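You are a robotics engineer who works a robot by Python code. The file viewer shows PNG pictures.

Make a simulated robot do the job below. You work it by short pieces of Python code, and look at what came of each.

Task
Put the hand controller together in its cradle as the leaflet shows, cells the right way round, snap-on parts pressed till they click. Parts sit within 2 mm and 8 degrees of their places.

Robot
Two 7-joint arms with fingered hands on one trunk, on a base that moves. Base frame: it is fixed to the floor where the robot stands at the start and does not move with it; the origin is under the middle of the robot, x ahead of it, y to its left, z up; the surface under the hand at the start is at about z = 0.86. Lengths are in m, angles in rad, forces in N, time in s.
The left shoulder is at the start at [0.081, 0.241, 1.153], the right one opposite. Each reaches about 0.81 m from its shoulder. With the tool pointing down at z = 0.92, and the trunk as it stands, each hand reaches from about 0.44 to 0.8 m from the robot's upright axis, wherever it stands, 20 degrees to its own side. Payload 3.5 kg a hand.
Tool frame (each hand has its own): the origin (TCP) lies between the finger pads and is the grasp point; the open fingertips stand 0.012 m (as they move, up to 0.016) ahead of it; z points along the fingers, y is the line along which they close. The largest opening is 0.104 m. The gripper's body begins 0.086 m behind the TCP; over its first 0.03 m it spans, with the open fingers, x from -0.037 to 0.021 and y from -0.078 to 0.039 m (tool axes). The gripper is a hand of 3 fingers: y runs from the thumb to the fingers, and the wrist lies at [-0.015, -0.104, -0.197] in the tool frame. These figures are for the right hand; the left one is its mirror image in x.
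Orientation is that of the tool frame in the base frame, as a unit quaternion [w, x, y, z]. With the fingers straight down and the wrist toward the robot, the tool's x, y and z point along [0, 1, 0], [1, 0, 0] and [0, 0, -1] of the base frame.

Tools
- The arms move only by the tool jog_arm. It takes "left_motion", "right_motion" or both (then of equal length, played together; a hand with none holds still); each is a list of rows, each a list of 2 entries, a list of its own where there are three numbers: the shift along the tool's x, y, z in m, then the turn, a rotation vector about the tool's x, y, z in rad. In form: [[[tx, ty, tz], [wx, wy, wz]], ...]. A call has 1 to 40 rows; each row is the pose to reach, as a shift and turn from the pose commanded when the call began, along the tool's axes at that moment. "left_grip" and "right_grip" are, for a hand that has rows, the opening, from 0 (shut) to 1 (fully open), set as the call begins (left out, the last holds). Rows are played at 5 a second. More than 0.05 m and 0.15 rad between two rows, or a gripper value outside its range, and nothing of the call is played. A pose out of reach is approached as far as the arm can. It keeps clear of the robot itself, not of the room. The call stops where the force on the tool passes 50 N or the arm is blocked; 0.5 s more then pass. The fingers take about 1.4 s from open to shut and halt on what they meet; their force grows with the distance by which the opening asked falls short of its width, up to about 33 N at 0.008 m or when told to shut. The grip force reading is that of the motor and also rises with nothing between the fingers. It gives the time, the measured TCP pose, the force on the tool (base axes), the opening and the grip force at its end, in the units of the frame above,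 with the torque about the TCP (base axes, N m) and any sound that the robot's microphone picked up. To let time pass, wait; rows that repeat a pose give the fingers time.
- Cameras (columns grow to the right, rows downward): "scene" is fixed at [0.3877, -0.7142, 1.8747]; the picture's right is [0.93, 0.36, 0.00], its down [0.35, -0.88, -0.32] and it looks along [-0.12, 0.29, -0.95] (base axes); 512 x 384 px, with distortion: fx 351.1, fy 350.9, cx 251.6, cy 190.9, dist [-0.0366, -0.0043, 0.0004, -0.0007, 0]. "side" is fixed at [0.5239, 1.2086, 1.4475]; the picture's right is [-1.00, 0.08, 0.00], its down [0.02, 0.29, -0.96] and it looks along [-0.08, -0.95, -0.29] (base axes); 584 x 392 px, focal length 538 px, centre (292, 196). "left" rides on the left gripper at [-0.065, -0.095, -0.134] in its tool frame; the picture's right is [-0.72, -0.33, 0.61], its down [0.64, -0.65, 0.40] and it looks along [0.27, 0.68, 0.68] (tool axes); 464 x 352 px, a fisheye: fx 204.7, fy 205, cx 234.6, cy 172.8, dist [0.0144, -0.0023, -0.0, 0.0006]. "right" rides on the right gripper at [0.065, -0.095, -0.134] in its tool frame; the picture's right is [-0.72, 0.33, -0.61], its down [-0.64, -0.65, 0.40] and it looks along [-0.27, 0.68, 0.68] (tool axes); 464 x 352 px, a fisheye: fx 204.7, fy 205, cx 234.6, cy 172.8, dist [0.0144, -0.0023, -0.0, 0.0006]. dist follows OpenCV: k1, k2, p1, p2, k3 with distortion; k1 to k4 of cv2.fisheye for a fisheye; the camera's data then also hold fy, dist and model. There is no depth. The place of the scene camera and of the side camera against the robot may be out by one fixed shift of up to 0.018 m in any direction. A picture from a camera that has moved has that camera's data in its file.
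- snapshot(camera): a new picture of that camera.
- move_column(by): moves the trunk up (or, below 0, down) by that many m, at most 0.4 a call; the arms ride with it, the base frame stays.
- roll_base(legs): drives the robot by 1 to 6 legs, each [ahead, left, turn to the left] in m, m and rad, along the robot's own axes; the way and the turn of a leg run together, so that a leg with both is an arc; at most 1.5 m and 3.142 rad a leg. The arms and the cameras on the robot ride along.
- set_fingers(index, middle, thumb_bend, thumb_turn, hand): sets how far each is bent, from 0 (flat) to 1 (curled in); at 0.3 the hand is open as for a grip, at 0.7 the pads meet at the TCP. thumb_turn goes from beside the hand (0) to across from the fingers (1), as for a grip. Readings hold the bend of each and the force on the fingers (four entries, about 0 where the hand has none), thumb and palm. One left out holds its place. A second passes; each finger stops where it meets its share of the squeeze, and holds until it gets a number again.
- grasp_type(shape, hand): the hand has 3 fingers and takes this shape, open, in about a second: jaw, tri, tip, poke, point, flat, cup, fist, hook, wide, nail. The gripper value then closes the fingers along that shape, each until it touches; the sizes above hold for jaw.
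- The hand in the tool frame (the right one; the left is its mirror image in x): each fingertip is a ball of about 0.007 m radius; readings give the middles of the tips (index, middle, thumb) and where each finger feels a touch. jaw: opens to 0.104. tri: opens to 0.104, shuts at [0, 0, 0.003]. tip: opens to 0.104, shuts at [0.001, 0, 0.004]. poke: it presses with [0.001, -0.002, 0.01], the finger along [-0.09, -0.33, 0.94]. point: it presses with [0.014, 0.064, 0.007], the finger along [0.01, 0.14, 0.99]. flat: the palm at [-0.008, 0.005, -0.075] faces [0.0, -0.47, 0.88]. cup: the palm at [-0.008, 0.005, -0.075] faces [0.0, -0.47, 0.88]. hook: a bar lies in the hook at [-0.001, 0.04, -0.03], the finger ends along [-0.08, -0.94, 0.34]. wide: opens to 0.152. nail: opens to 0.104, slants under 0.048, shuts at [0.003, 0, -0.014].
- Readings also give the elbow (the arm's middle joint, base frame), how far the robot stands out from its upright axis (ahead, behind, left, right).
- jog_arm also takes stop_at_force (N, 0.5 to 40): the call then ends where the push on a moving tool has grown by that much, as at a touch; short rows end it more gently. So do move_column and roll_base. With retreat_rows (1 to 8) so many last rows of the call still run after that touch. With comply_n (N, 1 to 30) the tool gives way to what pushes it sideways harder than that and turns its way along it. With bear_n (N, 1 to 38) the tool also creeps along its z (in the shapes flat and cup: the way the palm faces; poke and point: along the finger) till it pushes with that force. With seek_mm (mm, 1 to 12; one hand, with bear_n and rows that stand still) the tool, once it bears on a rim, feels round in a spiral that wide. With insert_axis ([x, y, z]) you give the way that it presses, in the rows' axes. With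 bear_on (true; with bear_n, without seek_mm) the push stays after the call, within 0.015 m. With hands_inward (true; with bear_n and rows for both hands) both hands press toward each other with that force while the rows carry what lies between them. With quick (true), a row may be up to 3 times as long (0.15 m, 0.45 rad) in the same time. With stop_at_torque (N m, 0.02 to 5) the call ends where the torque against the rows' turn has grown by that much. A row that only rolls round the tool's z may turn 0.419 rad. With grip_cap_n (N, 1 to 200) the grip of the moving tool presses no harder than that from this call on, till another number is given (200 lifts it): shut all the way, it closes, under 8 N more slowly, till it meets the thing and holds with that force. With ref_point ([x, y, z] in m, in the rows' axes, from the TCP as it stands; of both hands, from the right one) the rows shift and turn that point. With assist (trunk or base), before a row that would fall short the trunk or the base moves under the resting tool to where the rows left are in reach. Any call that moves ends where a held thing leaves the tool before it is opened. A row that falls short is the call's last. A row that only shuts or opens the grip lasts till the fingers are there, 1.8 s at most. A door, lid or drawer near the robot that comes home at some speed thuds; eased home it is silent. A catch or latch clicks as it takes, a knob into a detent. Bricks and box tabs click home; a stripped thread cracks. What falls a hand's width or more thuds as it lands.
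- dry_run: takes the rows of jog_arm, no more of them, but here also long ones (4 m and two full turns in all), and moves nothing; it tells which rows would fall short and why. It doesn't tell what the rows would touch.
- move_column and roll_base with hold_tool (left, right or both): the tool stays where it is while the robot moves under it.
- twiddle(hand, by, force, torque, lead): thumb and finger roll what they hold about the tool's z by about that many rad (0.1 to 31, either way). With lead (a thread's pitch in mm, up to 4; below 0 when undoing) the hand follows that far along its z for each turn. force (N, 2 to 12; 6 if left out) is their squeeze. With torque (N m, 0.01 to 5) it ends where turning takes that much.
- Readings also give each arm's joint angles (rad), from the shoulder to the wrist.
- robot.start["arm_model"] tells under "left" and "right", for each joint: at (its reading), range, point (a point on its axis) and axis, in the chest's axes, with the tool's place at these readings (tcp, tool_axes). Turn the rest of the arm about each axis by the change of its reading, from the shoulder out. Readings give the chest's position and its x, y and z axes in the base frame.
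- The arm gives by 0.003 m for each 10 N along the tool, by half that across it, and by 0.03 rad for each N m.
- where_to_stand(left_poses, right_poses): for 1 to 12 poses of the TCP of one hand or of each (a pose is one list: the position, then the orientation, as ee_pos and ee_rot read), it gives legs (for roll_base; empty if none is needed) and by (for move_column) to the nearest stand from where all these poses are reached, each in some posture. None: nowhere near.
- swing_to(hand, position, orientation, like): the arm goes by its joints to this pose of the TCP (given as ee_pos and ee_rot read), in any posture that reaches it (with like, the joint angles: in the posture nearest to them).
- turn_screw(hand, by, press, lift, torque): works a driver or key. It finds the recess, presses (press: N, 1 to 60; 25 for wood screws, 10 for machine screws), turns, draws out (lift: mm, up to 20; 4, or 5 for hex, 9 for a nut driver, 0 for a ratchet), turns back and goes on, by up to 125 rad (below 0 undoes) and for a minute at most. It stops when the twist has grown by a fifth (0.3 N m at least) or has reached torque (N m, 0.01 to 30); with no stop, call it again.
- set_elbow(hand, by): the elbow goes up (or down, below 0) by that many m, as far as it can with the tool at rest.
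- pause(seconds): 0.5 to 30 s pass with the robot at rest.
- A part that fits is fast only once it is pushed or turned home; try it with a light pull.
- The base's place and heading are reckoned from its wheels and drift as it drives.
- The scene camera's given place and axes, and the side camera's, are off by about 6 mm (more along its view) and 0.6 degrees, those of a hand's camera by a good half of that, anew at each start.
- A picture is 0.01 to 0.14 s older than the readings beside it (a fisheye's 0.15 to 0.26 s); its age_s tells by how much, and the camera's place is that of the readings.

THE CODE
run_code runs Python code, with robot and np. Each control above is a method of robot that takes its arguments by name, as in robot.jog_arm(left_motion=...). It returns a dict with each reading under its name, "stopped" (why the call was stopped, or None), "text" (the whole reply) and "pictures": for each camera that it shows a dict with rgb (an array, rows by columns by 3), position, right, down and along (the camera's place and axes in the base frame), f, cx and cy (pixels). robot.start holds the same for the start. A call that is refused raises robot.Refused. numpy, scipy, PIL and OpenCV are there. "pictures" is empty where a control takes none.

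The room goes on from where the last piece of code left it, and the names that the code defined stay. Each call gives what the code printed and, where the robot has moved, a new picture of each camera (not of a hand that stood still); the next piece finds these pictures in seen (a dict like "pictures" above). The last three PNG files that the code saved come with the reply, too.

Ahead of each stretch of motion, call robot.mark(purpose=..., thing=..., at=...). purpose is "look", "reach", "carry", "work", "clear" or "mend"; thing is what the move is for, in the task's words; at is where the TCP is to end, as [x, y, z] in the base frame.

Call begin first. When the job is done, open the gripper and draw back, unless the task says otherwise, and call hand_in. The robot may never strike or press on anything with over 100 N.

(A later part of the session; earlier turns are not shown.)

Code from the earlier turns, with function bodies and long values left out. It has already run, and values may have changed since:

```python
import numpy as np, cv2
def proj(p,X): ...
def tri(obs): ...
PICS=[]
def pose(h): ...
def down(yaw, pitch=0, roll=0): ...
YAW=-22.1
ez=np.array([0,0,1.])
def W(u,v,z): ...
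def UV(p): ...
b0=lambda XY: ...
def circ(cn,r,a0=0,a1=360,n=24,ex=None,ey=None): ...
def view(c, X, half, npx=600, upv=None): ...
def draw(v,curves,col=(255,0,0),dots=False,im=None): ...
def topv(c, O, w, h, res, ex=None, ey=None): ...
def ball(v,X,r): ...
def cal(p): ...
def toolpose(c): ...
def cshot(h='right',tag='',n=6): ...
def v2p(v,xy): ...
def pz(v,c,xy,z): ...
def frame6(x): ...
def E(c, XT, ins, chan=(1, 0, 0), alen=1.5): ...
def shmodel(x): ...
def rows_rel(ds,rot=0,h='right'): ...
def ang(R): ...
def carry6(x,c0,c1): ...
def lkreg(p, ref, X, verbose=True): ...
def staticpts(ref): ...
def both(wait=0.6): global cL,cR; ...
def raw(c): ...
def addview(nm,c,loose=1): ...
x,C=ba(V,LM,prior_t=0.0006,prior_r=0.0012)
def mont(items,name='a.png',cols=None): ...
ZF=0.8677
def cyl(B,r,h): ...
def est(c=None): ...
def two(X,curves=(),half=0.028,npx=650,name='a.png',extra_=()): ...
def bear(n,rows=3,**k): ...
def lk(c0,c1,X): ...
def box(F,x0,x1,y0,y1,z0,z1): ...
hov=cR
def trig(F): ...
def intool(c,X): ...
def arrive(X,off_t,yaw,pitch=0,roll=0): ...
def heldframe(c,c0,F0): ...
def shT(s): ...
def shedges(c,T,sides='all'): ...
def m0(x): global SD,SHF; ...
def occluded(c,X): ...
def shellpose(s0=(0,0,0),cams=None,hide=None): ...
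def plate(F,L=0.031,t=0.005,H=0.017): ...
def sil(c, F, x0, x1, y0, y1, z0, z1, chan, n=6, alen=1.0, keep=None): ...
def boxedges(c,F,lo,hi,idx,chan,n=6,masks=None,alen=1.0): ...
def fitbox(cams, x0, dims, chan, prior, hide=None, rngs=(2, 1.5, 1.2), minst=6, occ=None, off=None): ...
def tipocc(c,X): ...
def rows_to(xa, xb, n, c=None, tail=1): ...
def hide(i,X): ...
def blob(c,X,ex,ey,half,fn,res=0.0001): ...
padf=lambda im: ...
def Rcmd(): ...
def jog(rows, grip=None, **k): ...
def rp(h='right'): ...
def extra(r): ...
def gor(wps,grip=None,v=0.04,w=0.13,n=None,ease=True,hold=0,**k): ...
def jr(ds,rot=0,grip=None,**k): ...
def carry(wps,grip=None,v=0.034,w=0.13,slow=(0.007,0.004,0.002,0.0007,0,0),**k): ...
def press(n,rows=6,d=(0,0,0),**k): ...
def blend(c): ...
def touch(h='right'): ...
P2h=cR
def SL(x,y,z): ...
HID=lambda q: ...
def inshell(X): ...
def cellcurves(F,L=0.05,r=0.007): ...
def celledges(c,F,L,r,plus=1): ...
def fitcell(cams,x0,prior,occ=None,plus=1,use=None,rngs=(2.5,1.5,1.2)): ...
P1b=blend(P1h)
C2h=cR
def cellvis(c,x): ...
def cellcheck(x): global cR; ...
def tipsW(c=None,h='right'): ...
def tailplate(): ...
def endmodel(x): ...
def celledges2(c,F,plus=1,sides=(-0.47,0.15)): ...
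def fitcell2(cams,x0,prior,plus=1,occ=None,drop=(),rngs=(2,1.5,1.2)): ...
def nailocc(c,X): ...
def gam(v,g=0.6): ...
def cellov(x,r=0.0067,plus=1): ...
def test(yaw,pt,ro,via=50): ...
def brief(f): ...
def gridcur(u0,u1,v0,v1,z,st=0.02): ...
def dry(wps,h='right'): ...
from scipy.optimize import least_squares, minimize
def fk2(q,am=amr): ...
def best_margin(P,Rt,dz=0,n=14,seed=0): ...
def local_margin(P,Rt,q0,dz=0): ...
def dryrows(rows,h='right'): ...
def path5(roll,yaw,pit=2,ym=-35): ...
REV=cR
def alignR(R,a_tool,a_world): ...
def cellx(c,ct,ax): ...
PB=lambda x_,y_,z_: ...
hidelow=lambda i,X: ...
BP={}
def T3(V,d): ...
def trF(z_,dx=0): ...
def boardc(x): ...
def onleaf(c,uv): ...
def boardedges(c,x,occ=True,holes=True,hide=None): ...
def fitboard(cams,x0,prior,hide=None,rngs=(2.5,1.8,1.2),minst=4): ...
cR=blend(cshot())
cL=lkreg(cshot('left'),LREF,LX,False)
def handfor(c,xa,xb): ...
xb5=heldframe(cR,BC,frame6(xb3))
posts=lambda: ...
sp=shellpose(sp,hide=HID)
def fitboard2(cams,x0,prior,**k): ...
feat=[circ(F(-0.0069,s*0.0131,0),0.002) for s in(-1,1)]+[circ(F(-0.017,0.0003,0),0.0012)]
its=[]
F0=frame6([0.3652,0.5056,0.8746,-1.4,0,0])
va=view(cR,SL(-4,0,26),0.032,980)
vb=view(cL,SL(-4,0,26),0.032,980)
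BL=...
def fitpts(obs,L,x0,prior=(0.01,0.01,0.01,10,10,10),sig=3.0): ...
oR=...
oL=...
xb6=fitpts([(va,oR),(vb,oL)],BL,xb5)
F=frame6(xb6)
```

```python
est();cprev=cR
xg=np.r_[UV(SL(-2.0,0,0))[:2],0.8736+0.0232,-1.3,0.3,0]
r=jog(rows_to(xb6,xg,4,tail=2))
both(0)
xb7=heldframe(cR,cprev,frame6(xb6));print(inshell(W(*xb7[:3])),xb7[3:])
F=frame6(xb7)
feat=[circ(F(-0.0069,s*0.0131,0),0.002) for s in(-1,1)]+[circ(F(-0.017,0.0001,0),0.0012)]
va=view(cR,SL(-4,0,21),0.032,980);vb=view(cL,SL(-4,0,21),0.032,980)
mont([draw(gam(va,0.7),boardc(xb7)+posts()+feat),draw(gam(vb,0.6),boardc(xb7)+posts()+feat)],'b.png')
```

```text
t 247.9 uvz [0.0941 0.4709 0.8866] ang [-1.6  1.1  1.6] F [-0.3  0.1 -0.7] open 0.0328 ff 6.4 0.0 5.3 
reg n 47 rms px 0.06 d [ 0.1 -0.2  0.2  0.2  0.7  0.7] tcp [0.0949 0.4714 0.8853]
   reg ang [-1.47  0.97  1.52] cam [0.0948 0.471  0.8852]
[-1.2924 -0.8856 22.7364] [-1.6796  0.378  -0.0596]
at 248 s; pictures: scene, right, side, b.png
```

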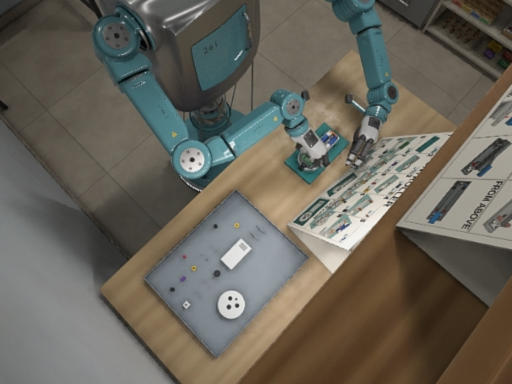

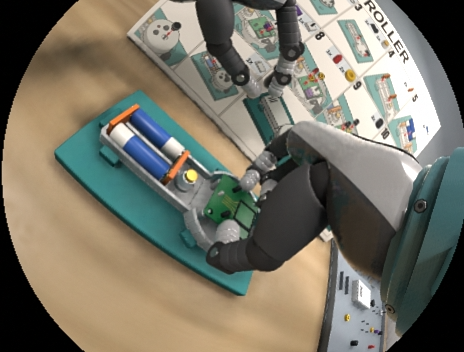

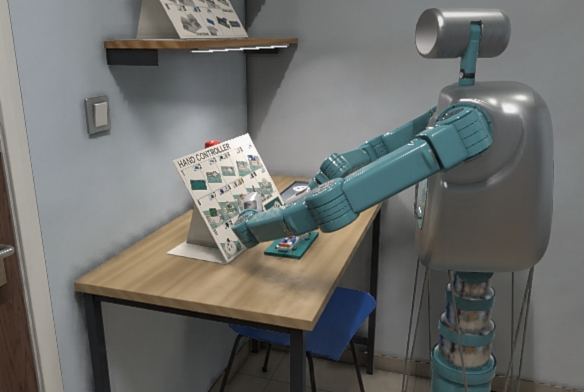

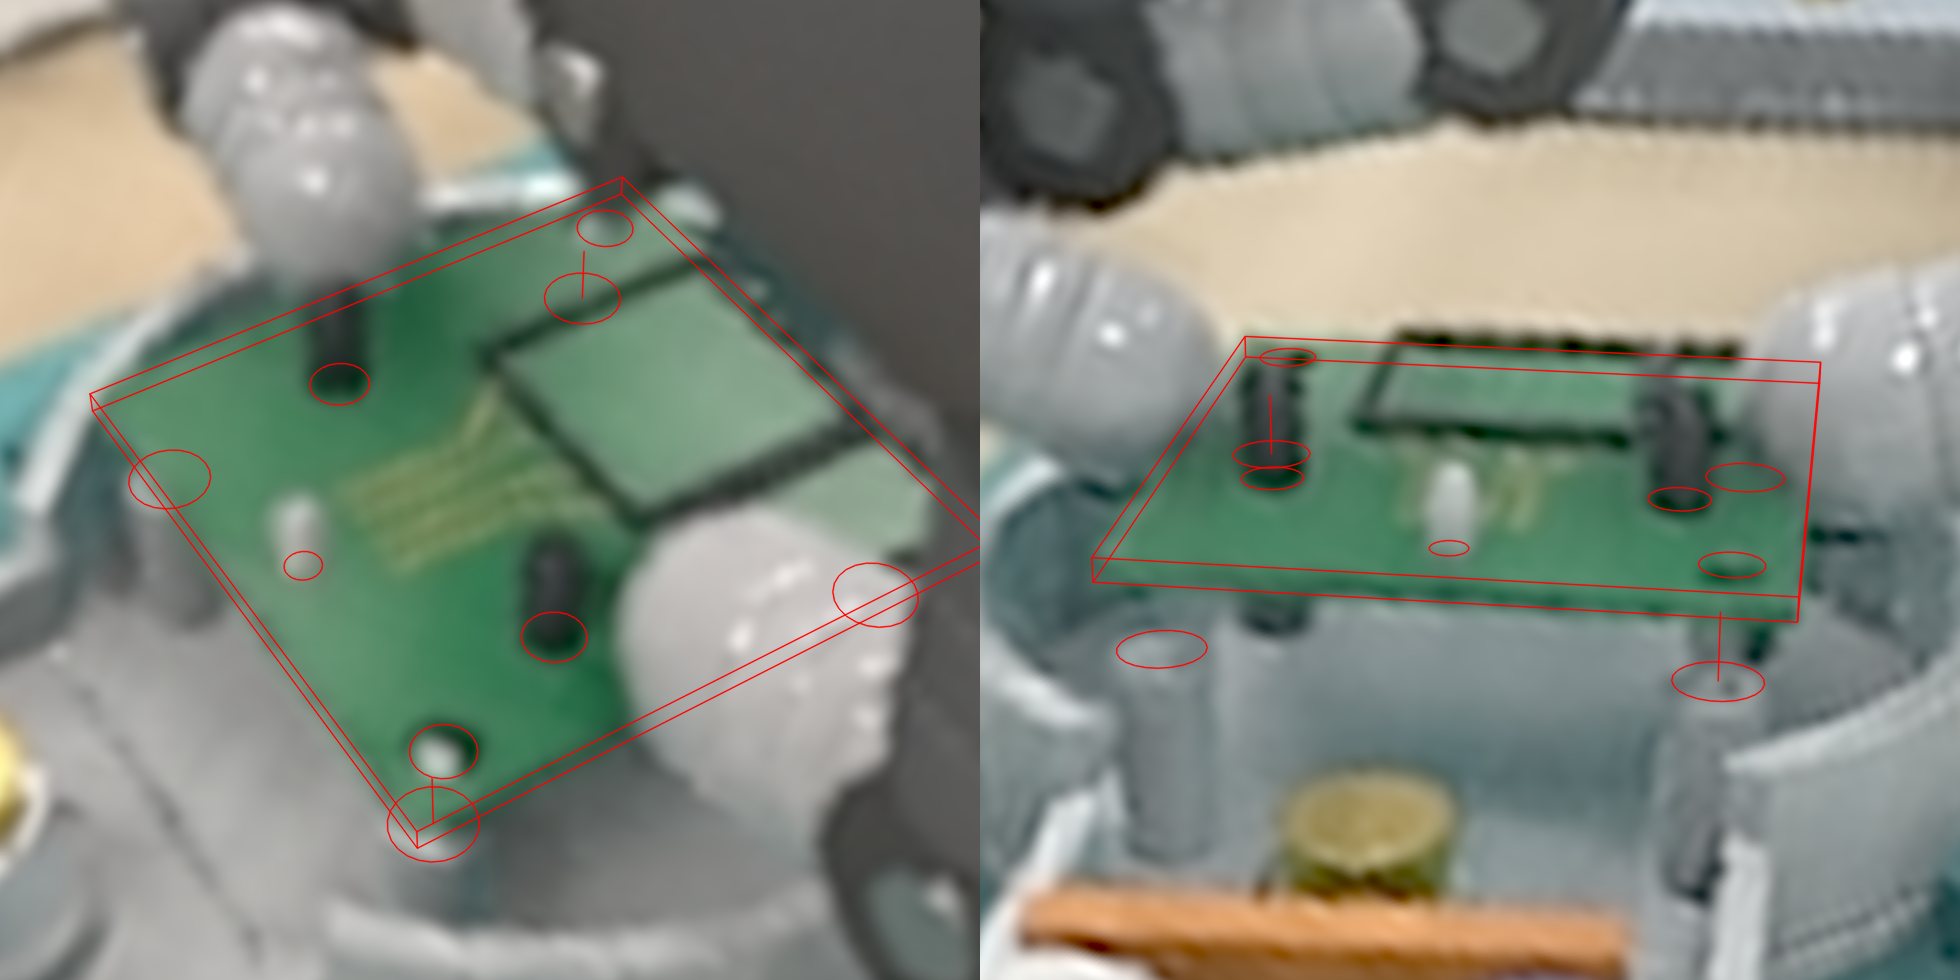

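```python
est();cprev=cR
r=jr([(-0.0006,0.0007,-0.0002,0.3),(-0.0006,0.0007,-0.001,0.3),(-0.0006,0.0007,-0.0022,0.3),(-0.0006,0.0007,-0.0034,0.3),(-0.0006,0.0007,-0.0044,0.3),(-0.0006,0.0007,-0.005,0.3),(-0.0006,0.0007,-0.005,0.3)],stop_at_force=2)
touch()
both(0)
xb8=heldframe(cR,cprev,frame6(xb7));print(inshell(W(*xb8[:3])),xb8[3:])
F=frame6(xb8)
feat=[circ(F(-0.0069,s*0.0131,0),0.002) for s in(-1,1)]+[circ(F(-0.017,0.0001,0),0.0012)]
va=view(cR,SL(-4,0,18),0.036,980);vb=view(cL,SL(-4,0,18),0.036,980)
mont([draw(gam(va,0.7),boardc(xb8)[:2]+feat),draw(gam(vb,0.6),boardc(xb8)[:2]+feat)],'b.png')
```

```text
t 249.5 uvz [0.0945 0.473  0.8811] ang [-0.9  1.   1.7] F [0.1 0.2 0.3] open 0.0314 ff 8.9 0.0 8.0 
   touch [[-0.0004, 0.0194, -0.0085], None, [0.0042, -0.023, -0.0087]] tips [0.0023, 0.0222, -0.0141] [0.0014, -0.0257, -0.0142] 
reg n 49 rms px 0.10 d [-0.4 -0.1  1.5 -1.8  0.4 -1.8] tcp [0.0938 0.4722 0.8807]
   reg ang [-1.03  0.94  1.54] cam [0.0935 0.4715 0.8819]
[-2.406  -0.0715 18.1461] [-1.2435  0.4014 -0.0488]
at 250 s; pictures: scene, right, side, b.png
```

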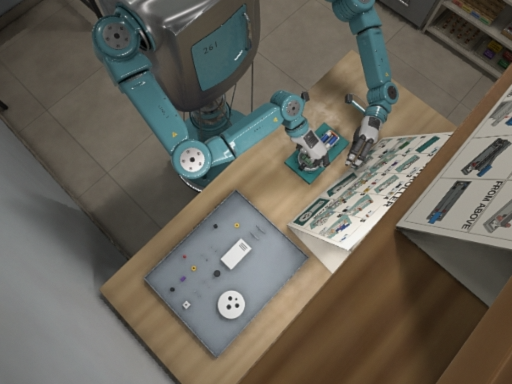

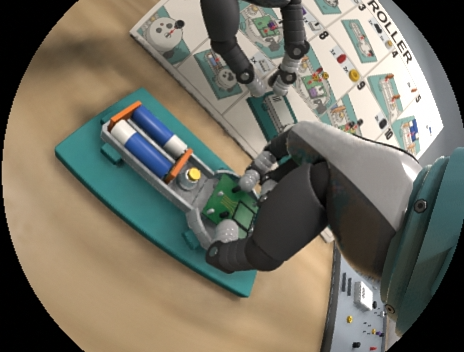

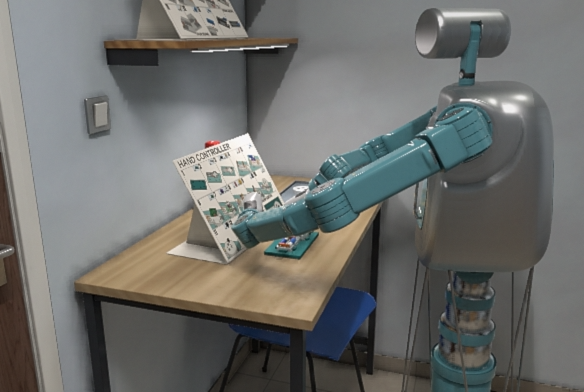

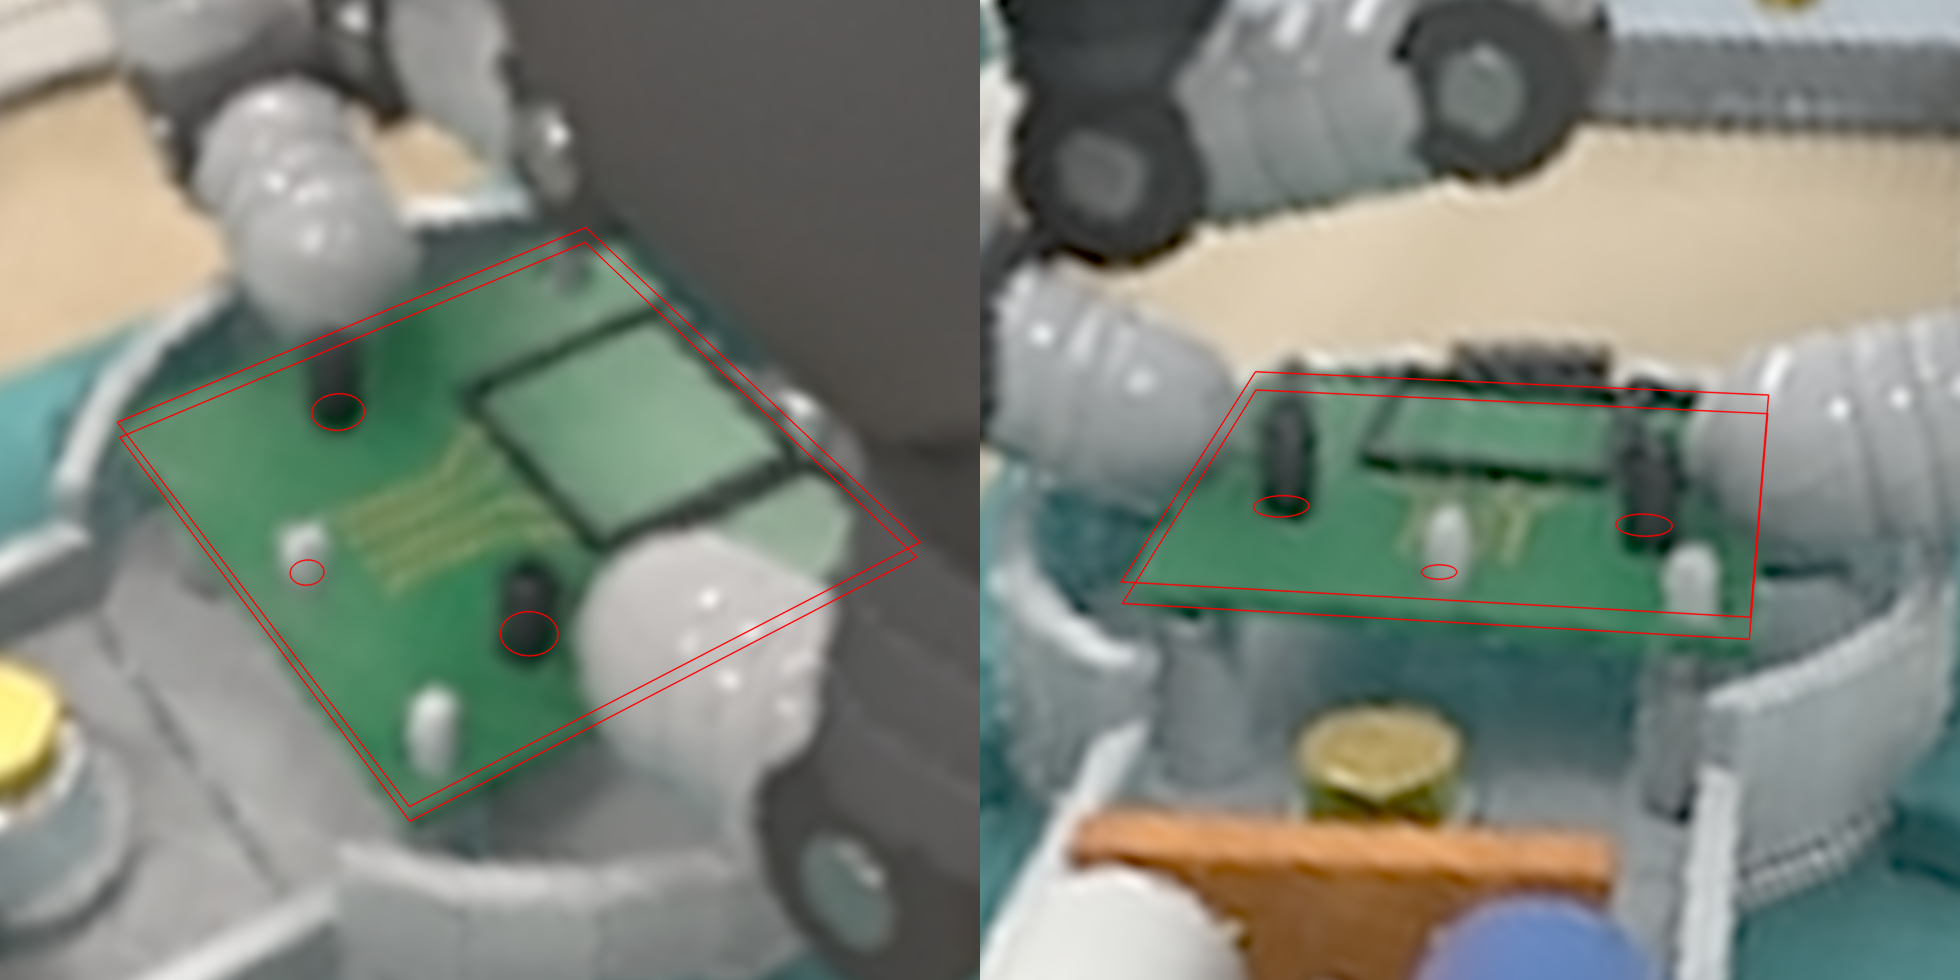

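```python
robot.mark(purpose='work',thing='circuit board',at=[float(a) for a in pose('right')[0]-ez*0.002])
cprev=cR
r=press(8,rows=7)
touch()
both(0)
va=view(cR,SL(-4,0,18),0.036,980);vb=view(cL,SL(-4,0,18),0.036,980)
xbs=np.r_[UV(SL(-2,0,17.0)),-1.3,0,0];F=frame6(xbs)
feat=[circ(F(-0.0069,s*0.0131,0),0.002) for s in(-1,1)]+[circ(F(-0.017,0.0001,0),0.0012)]
mont([draw(gam(va,0.7),boardc(xbs)[:2]+feat),draw(gam(vb,0.6),boardc(xbs)[:2]+feat)],'b.png')
```

```text
t 251.1 uvz [0.0926 0.472  0.8805] ang [-1.   0.8  1.4] F [ 2.3 -1.9  8.3] open 0.0322 ff 8.8 0.0 17.2 
   touch [[0.0009, 0.0193, -0.009], None, [0.0025, -0.0216, -0.0102]] tips [0.0025, 0.0231, -0.0137] [0.002, -0.0255, -0.0149] 
reg n 47 rms px 0.07 d [-1.1 -0.9  1.1  0.2 -0.8 -1. ] tcp [0.0934 0.4721 0.8793]
   reg ang [-1.02  0.82  1.49] cam [0.0945 0.471  0.8804]
at 251 s; pictures: scene, side, b.png
```

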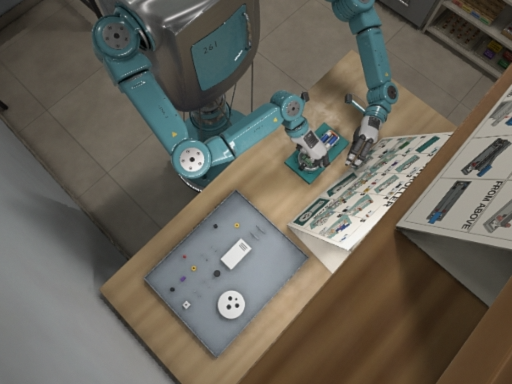

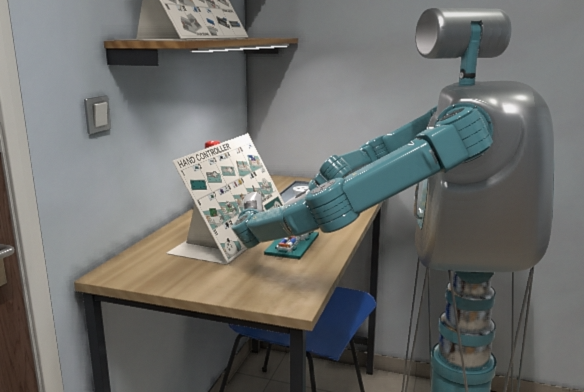

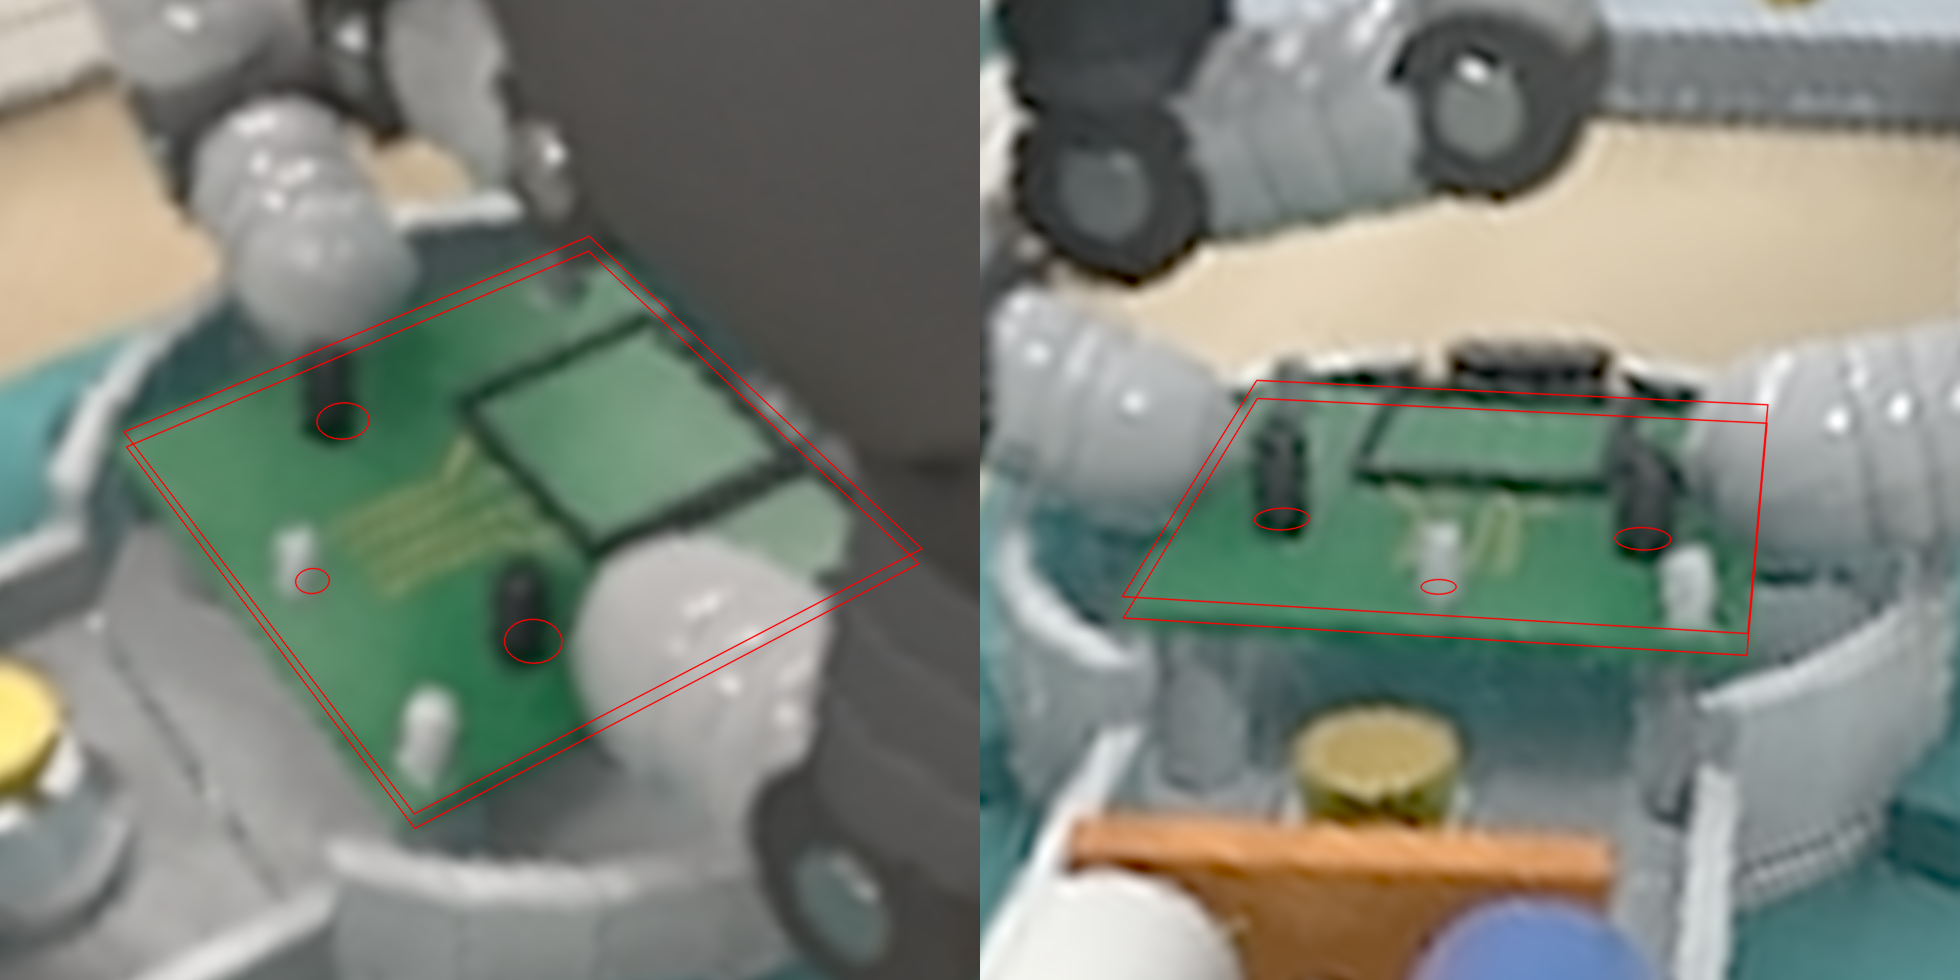

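```python
robot.mark(purpose='clear',thing='circuit board',at=[float(a) for a in pose('right')[0]+ez*0.02])
r=jr([(0,0,0.002),(0,0,0.0036)])
r=jr([(0,0,0),(0,0,0.0005),(0,0,0.002),(0,0,0.006),(0.001,0,0.012),(0.003,0,0.018),(0.003,0,0.018)],grip=0.39)
both(0)
sp=shellpose(sp,hide=HID);print(sp)
va=view(cR,SL(-4,0,18),0.036,980);vb=view(cL,SL(-4,0,18),0.036,980)
xbs=np.r_[UV(SL(-2,0,16.6)),-1.3,0,0];F=frame6(xbs)
feat=[circ(F(-0.0069,s*0.0131,0),0.002) for s in(-1,1)]+[circ(F(-0.017,0.0001,0),0.0012)]
mont([draw(gam(va,0.7),boardc(xbs)[:2]+feat),draw(gam(vb,0.6),boardc(xbs)[:2]+feat)],'b.png')
```

```text
t 252.0 uvz [0.0932 0.4711 0.8812] ang [-1.   1.   1.4] F [0.1 0.1 0.9] open 0.0315 ff 8.2 0.1 10.0 
t 254.1 uvz [0.0966 0.4706 0.8988] ang [-0.9  0.9  1.6] F [ 0.8 -0.6 -0.5] open 0.0408 ff 0.0 0.0 0.0 
reg n 46 rms px 0.06 d [-1.4  0.4  0.9  0.4  0.3 -1. ] tcp [0.0956 0.471  0.8973]
   reg ang [-0.92  0.92  1.5 ] cam [0.0961 0.471  0.8988]
fit [-0.0015  0.0004 -0.1181] n 48 rms px 0.33
[-0.0015  0.0004 -0.1181]
at 254 s; pictures: scene, right, side, b.png
```

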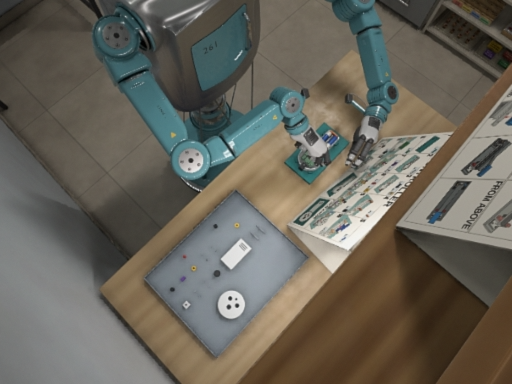

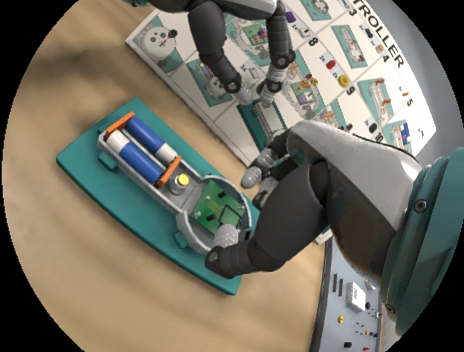

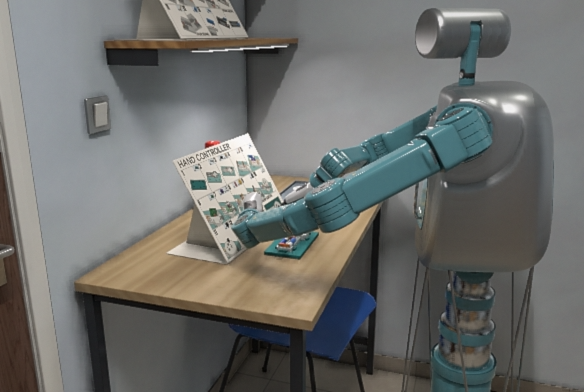

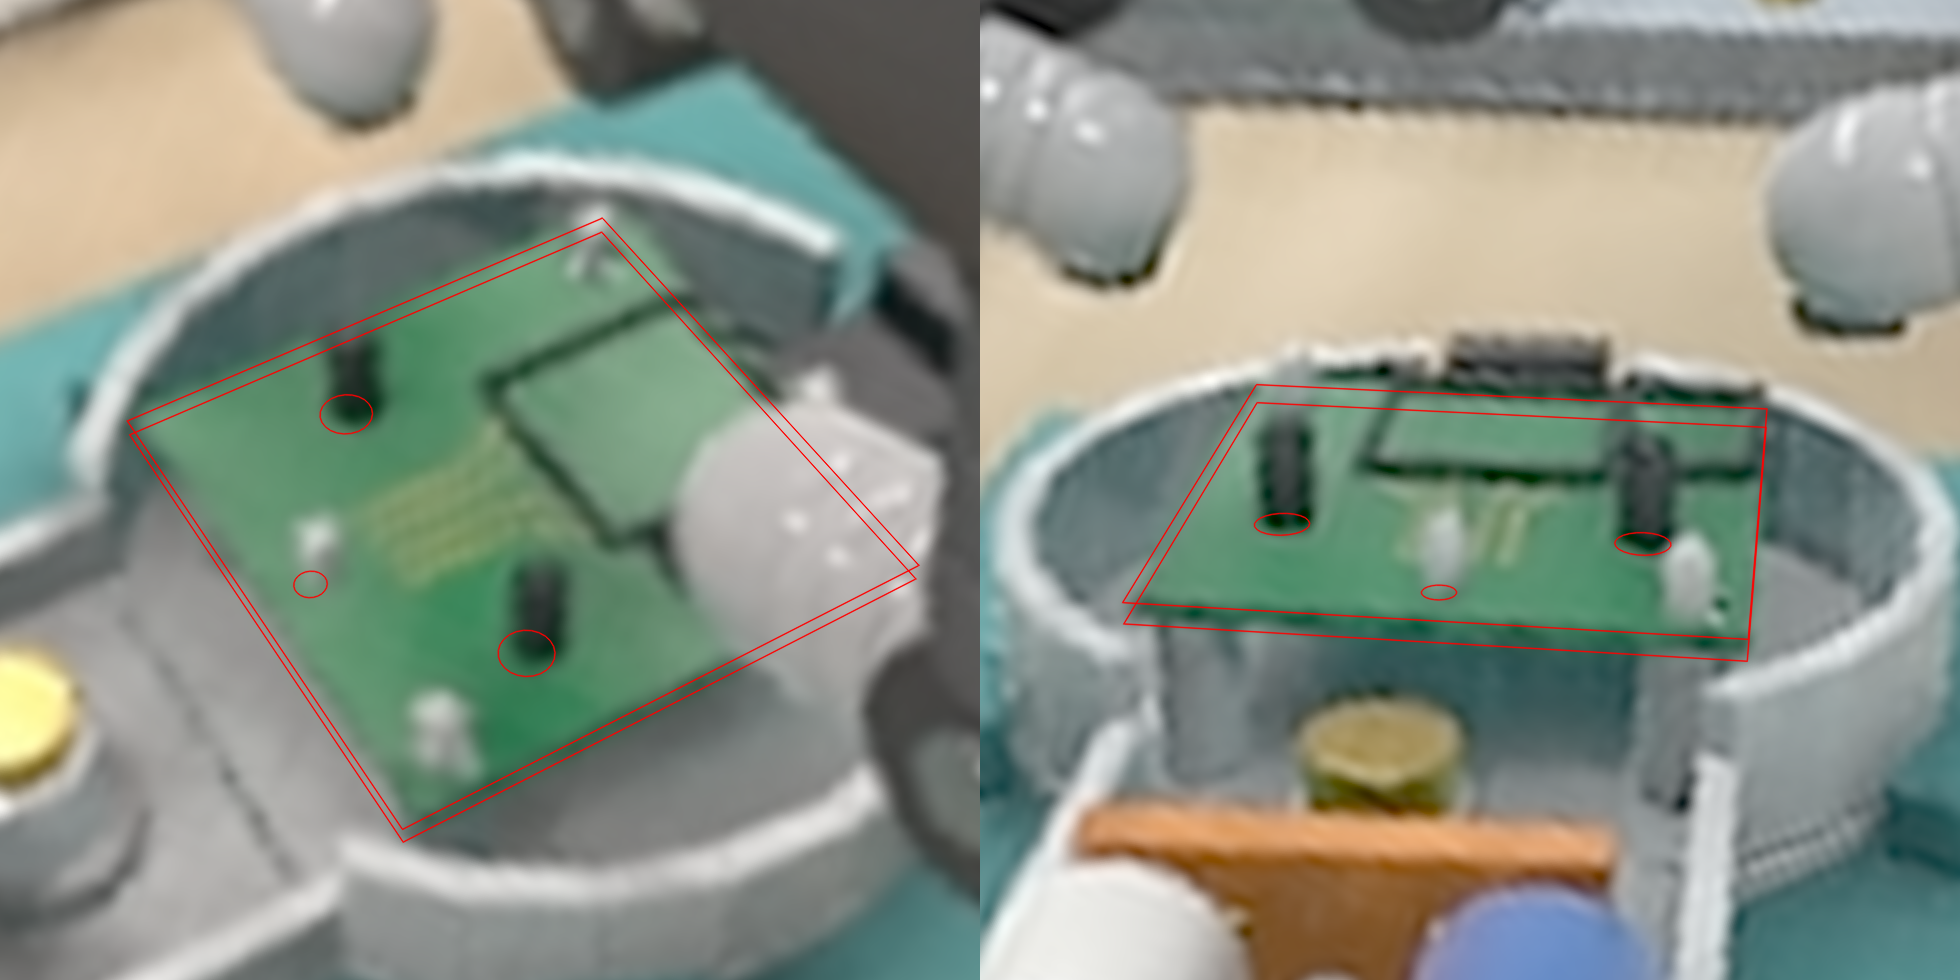

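```python
HB=(cR,cL)
TV={'P1b':P1b,'P2h':P2h,'C2h':C2h,'REV':REV,'Br':C['Br'],'hov':hov}
for i in (89,91,103): TV[str(i)]=cal(PICS[i])
for k,c_ in TV.items(): print(k,UV(c_['position']))
its=[]
for X_ in (W(0.641,0.499,0.876),W(0.5995,0.4425,0.872),W(0.526,0.503,0.875)):
    for k in ('P1b','P2h','REV','Br','103'):
        its.append(gam(view(TV[k],X_,0.02,390),0.8))
for X_ in (W(0.555,0.401,0.875),W(0.559,0.443,0.870)):
    for k in ('C2h','hov','REV','Br','103'):
        its.append(gam(view(TV[k],X_,0.016,390),0.8))
mont(its,'b.png',cols=5)
```

```text
P1b [0.5548 0.4899 1.0315]
P2h [0.5829 0.4894 1.0332]
C2h [0.5174 0.4098 1.0319]
REV [0.5678 0.5435 1.0148]
Br [0.4057 0.3758 1.1174]
hov [0.3806 0.3521 1.0268]
89 [0.5162 0.4072 1.0094]
91 [0.515  0.4006 1.0199]
103 [0.5673 0.5425 0.9831]
at 254 s; pictures: b.png
```

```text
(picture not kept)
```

```python
est()
TM=np.array([0.0025,-0.001,-0.0165])
def totray(Xc,grip,thing,yaw=-1.4,pitch=2,h=0.028,first=0.012,v=0.038):
    p0,R0=pose('right')
    pa,Ra=arrive(Xc+ez*h,TM,yaw,pitch,0)
    u0=UV(p0);ua=UV(pa)
    zt=max(0.912,ua[2]+0.014)
    wps=[(W(u0[0]+0.012,u0[1],max(u0[2]+first,0.905)),R0),(W(0.28,min(0.478,(u0[1]+ua[1])/2),zt),down(YAW+(ang(R0)[0]+yaw)/2,pitch,0)),(W(ua[0]-0.03,ua[1],zt),Ra),(pa,Ra)]
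    robot.mark(purpose='reach',thing=thing,at=[float(a) for a in pa-ez*h])
    return carry(wps,grip,v=v)
r=totray(W(0.5995,0.4425,0.8752),0.15,'purple block')
cR=blend(cshot())
print([UV(t).round(4) for t in tipsW(cR)])
xq=np.r_[0.5995,0.4425,ZF,0,0,0]
xq,Mq=fitbox([cR],xq,[0.0136,0.0064,0.0076],(0.5,-1,0.5),[0.004,0.004,0.0003,3,0.01,0.01,0.0005,0.0005,0.0005],rngs=(3,2,1.2),minst=3,hide=lambda i,X:nailocc(cR,X))
v=view(cR,W(*xq[:3])+ez*0.012,0.032,900)
bxq=lambda x,d:box(frame6(x),-d[0]/2,d[0]/2,-d[1]/2,d[1]/2,0,d[2])
mont([draw(v,bxq(xq,xq[6:9])+[ball(v,t,0.007) for t in tipsW(cR)[[0,2]]])],'b.png')
```

```text
t 258.6 uvz [0.6025 0.4444 0.8881] ang [-1.3  0.4  2.1] F [ 1.1 -0.5  0.5] open 0.0165 ff 0.1 0.0 0.1 
[array([0.5997, 0.4595, 0.9035]), array([0.6109, 0.4376, 0.9359]), array([0.5994, 0.427 , 0.9048])]
fit [ 0.6013  0.4422  0.8677 -2.5656  0.      0.      0.0134  0.0037  0.0058] n 29 rms px 0.45
at 259 s; pictures: scene, right, side, b.png
```

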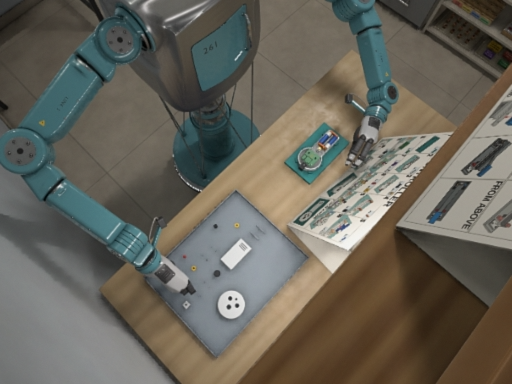

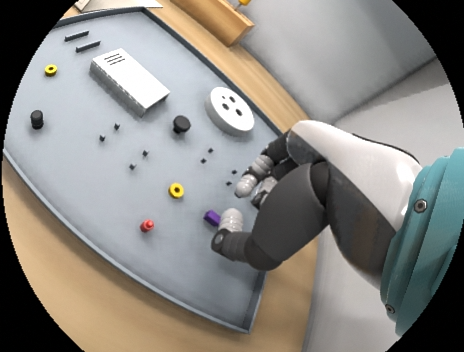

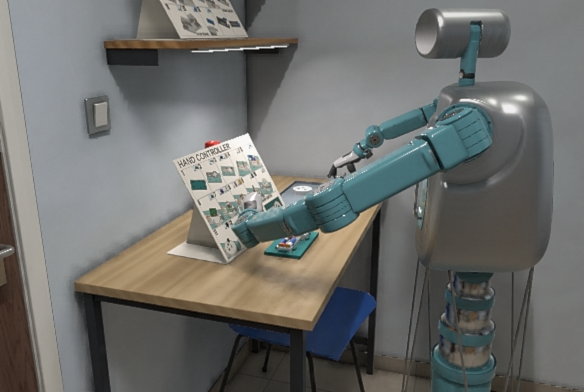

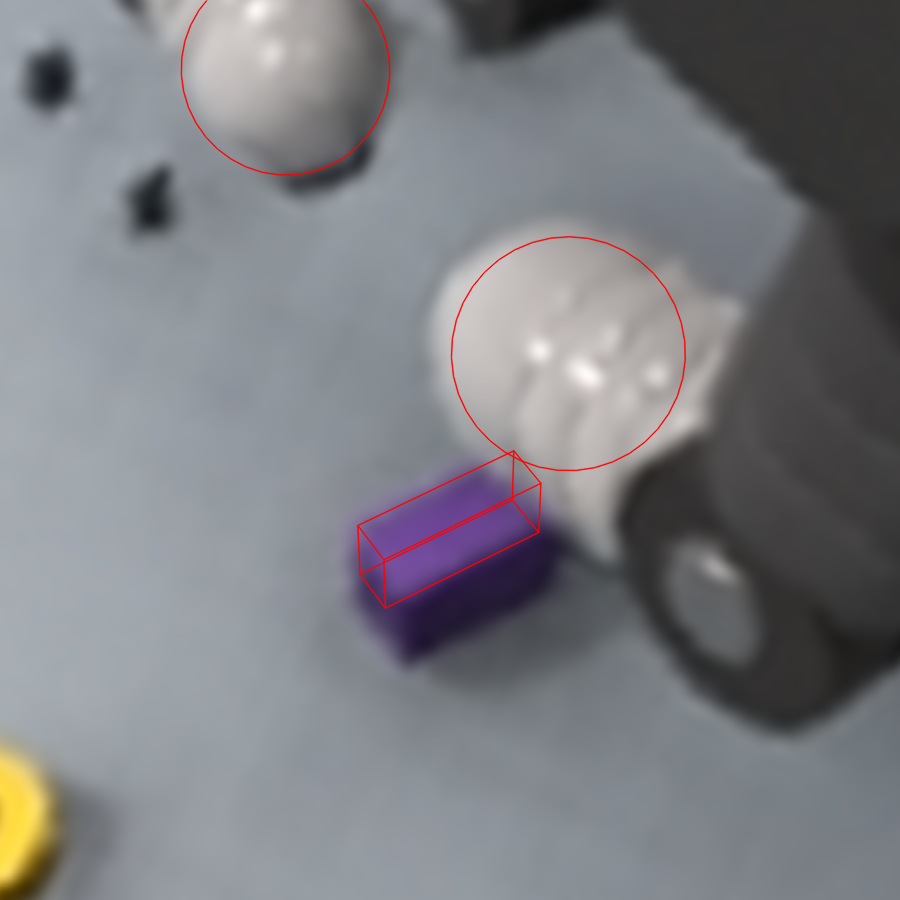

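```python
PQ=lambda L=13.6,Wd=6.8,H=7.5:{'tFL':(-L/2,Wd/2,H),'tNL':(-L/2,-Wd/2,H),'tFR':(L/2,Wd/2,H),'tNR':(L/2,-Wd/2,H),'bNL':(-L/2,-Wd/2,0),'bFL':(-L/2,Wd/2,0),'bNR':(L/2,-Wd/2,0),'bFR':(L/2,Wd/2,0)}
xq=fitpts([(v,{'tFL':(351,540),'tNL':(400,603),'tFR':(484,464),'bNL':(405,669),'bFL':(354,603),'bNR':(562,585)})],PQ(),[0.5995,0.441,ZF,0,0,0],prior=(0.005,0.005,0.0002,5,0.01,0.01))
mont([draw(v,bxq(xq,(0.0136,0.0068,0.0075)))],'b.png')
PH=cR
print(UV(tipsW(cR)[[0,2]].mean(0)))
```

```text
pts fit [ 0.5995  0.4387  0.8677 -1.2111 -0.     -0.0001] res [0, 1, 2, 2, 25, -3, -2, -2, 0, 1, -4, 0]
[0.5996 0.4432 0.9042]
at 259 s; pictures: b.png
```

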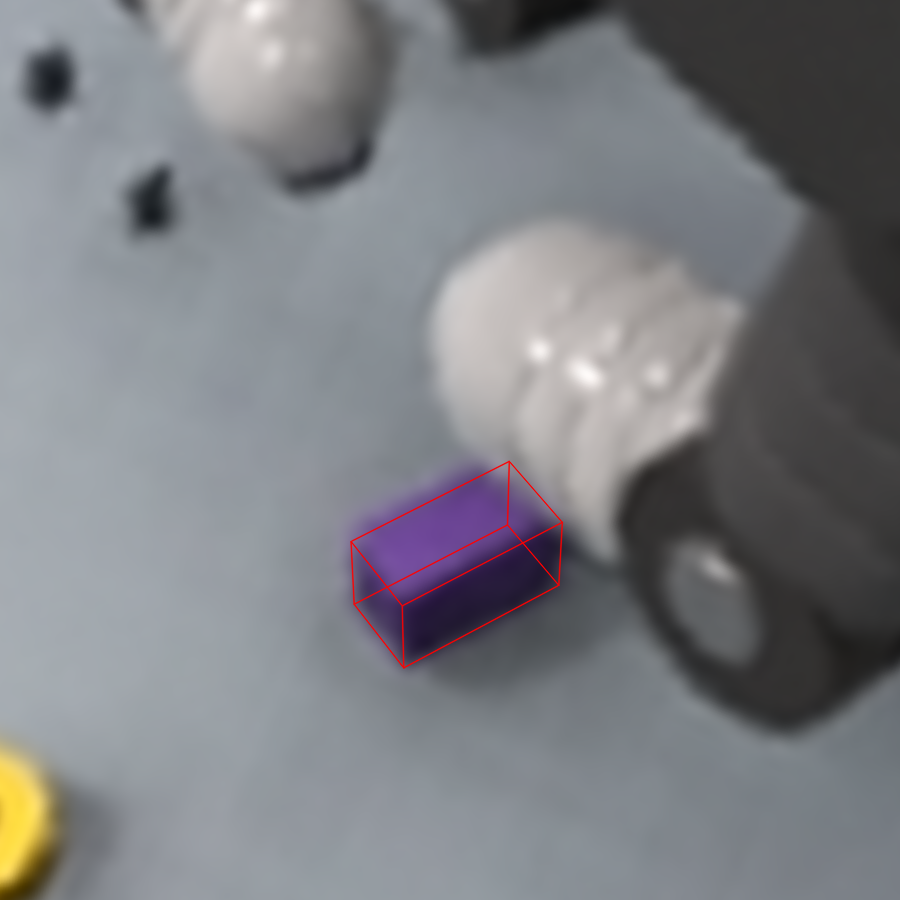

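```python
its=[]
for c_ in (cR,C2h,REV):
    t=topv(c_,W(0.56,0.455,ZF),0.13,0.13,0.0002)
    its.append(draw(gam(t,0.8),gridcur(0.50,0.62,0.395,0.515,ZF,0.01),dots=True))
mont(its,'b.png',cols=3)
print(UV(toolpose(cR)[0]),UV(np.array(cR['st']['right_ee_pos'])),UV(toolpose(cal(PICS[-1]))[0]))
```

```text
[0.6025 0.4438 0.8875] [0.6025 0.4444 0.8881] [0.6024 0.4435 0.8872]
at 259 s; pictures: b.png
```

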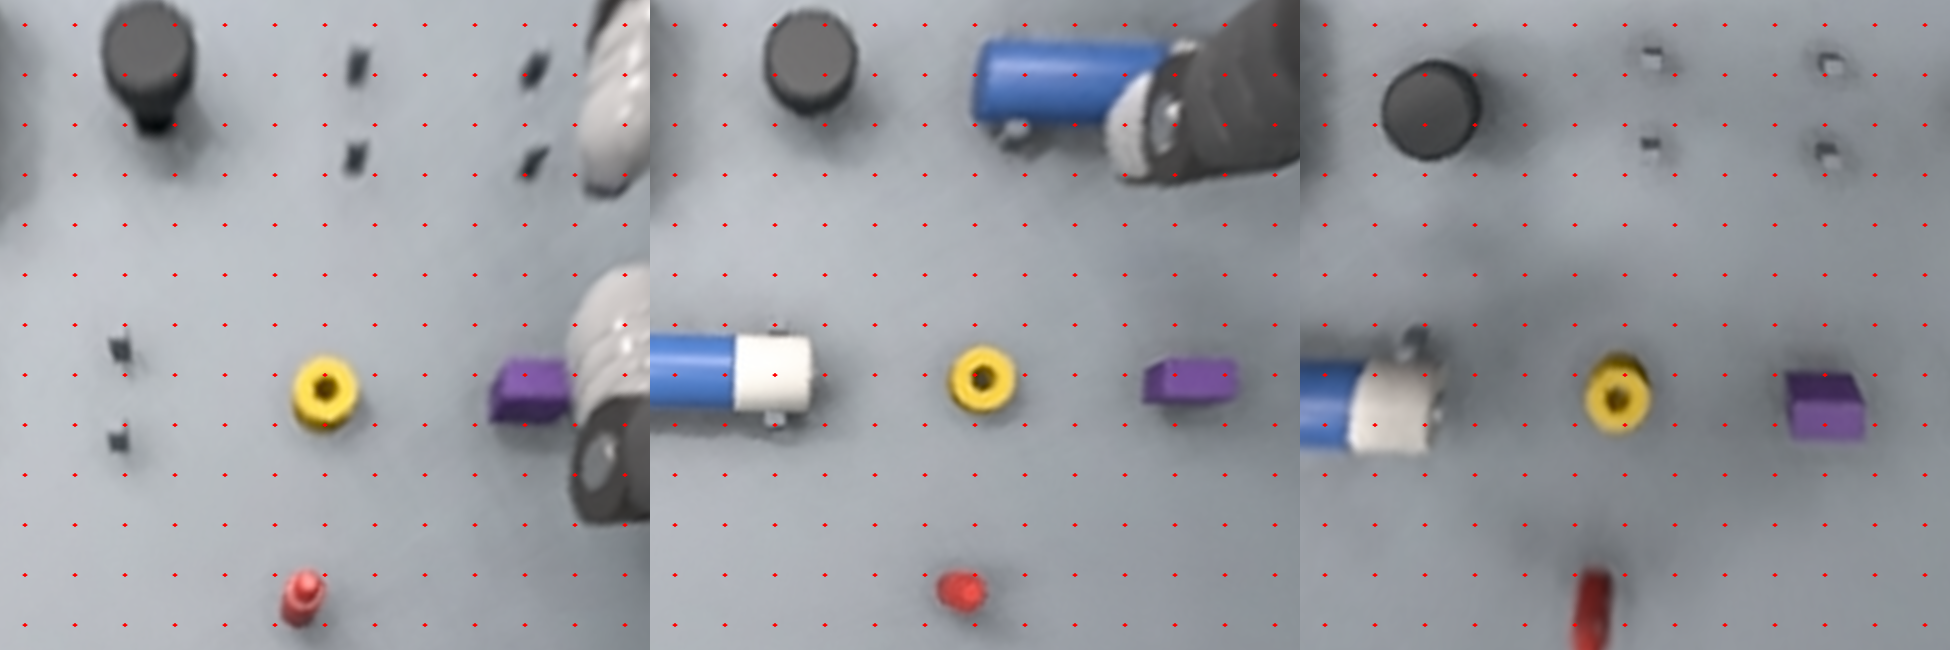

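```python
def godown(d,stop=2,n=(0.12,0.35,0.6,0.8,0.94,1,1)):
    return jr([(d[0]*min(1,a*1.6),d[1]*min(1,a*1.6),d[2]*a) for a in n],stop_at_force=stop)
est()
r=godown([-0.0001,-0.0045,-0.0288])
cR=blend(cshot())
print([UV(t).round(4) for t in tipsW(cR)])
v=view(cR,W(*xq[:3])+ez*0.004,0.025,800)
mont([draw(v,bxq(xq,(0.0136,0.0068,0.0075))+[ball(v,t,0.007) for t in tipsW(cR)[[0,2]]])],'b.png')
```

```text
t 260.4 uvz [0.6021 0.4393 0.8586] ang [-1.3  0.4  2.1] F [ 0.2 -0.1 -0.1] open 0.0165 ff 0.1 0.0 0.1 
[array([0.5992, 0.4554, 0.8745]), array([0.6104, 0.4335, 0.9069]), array([0.5989, 0.4229, 0.8758])]
at 260 s; pictures: scene, right, side, b.png
```

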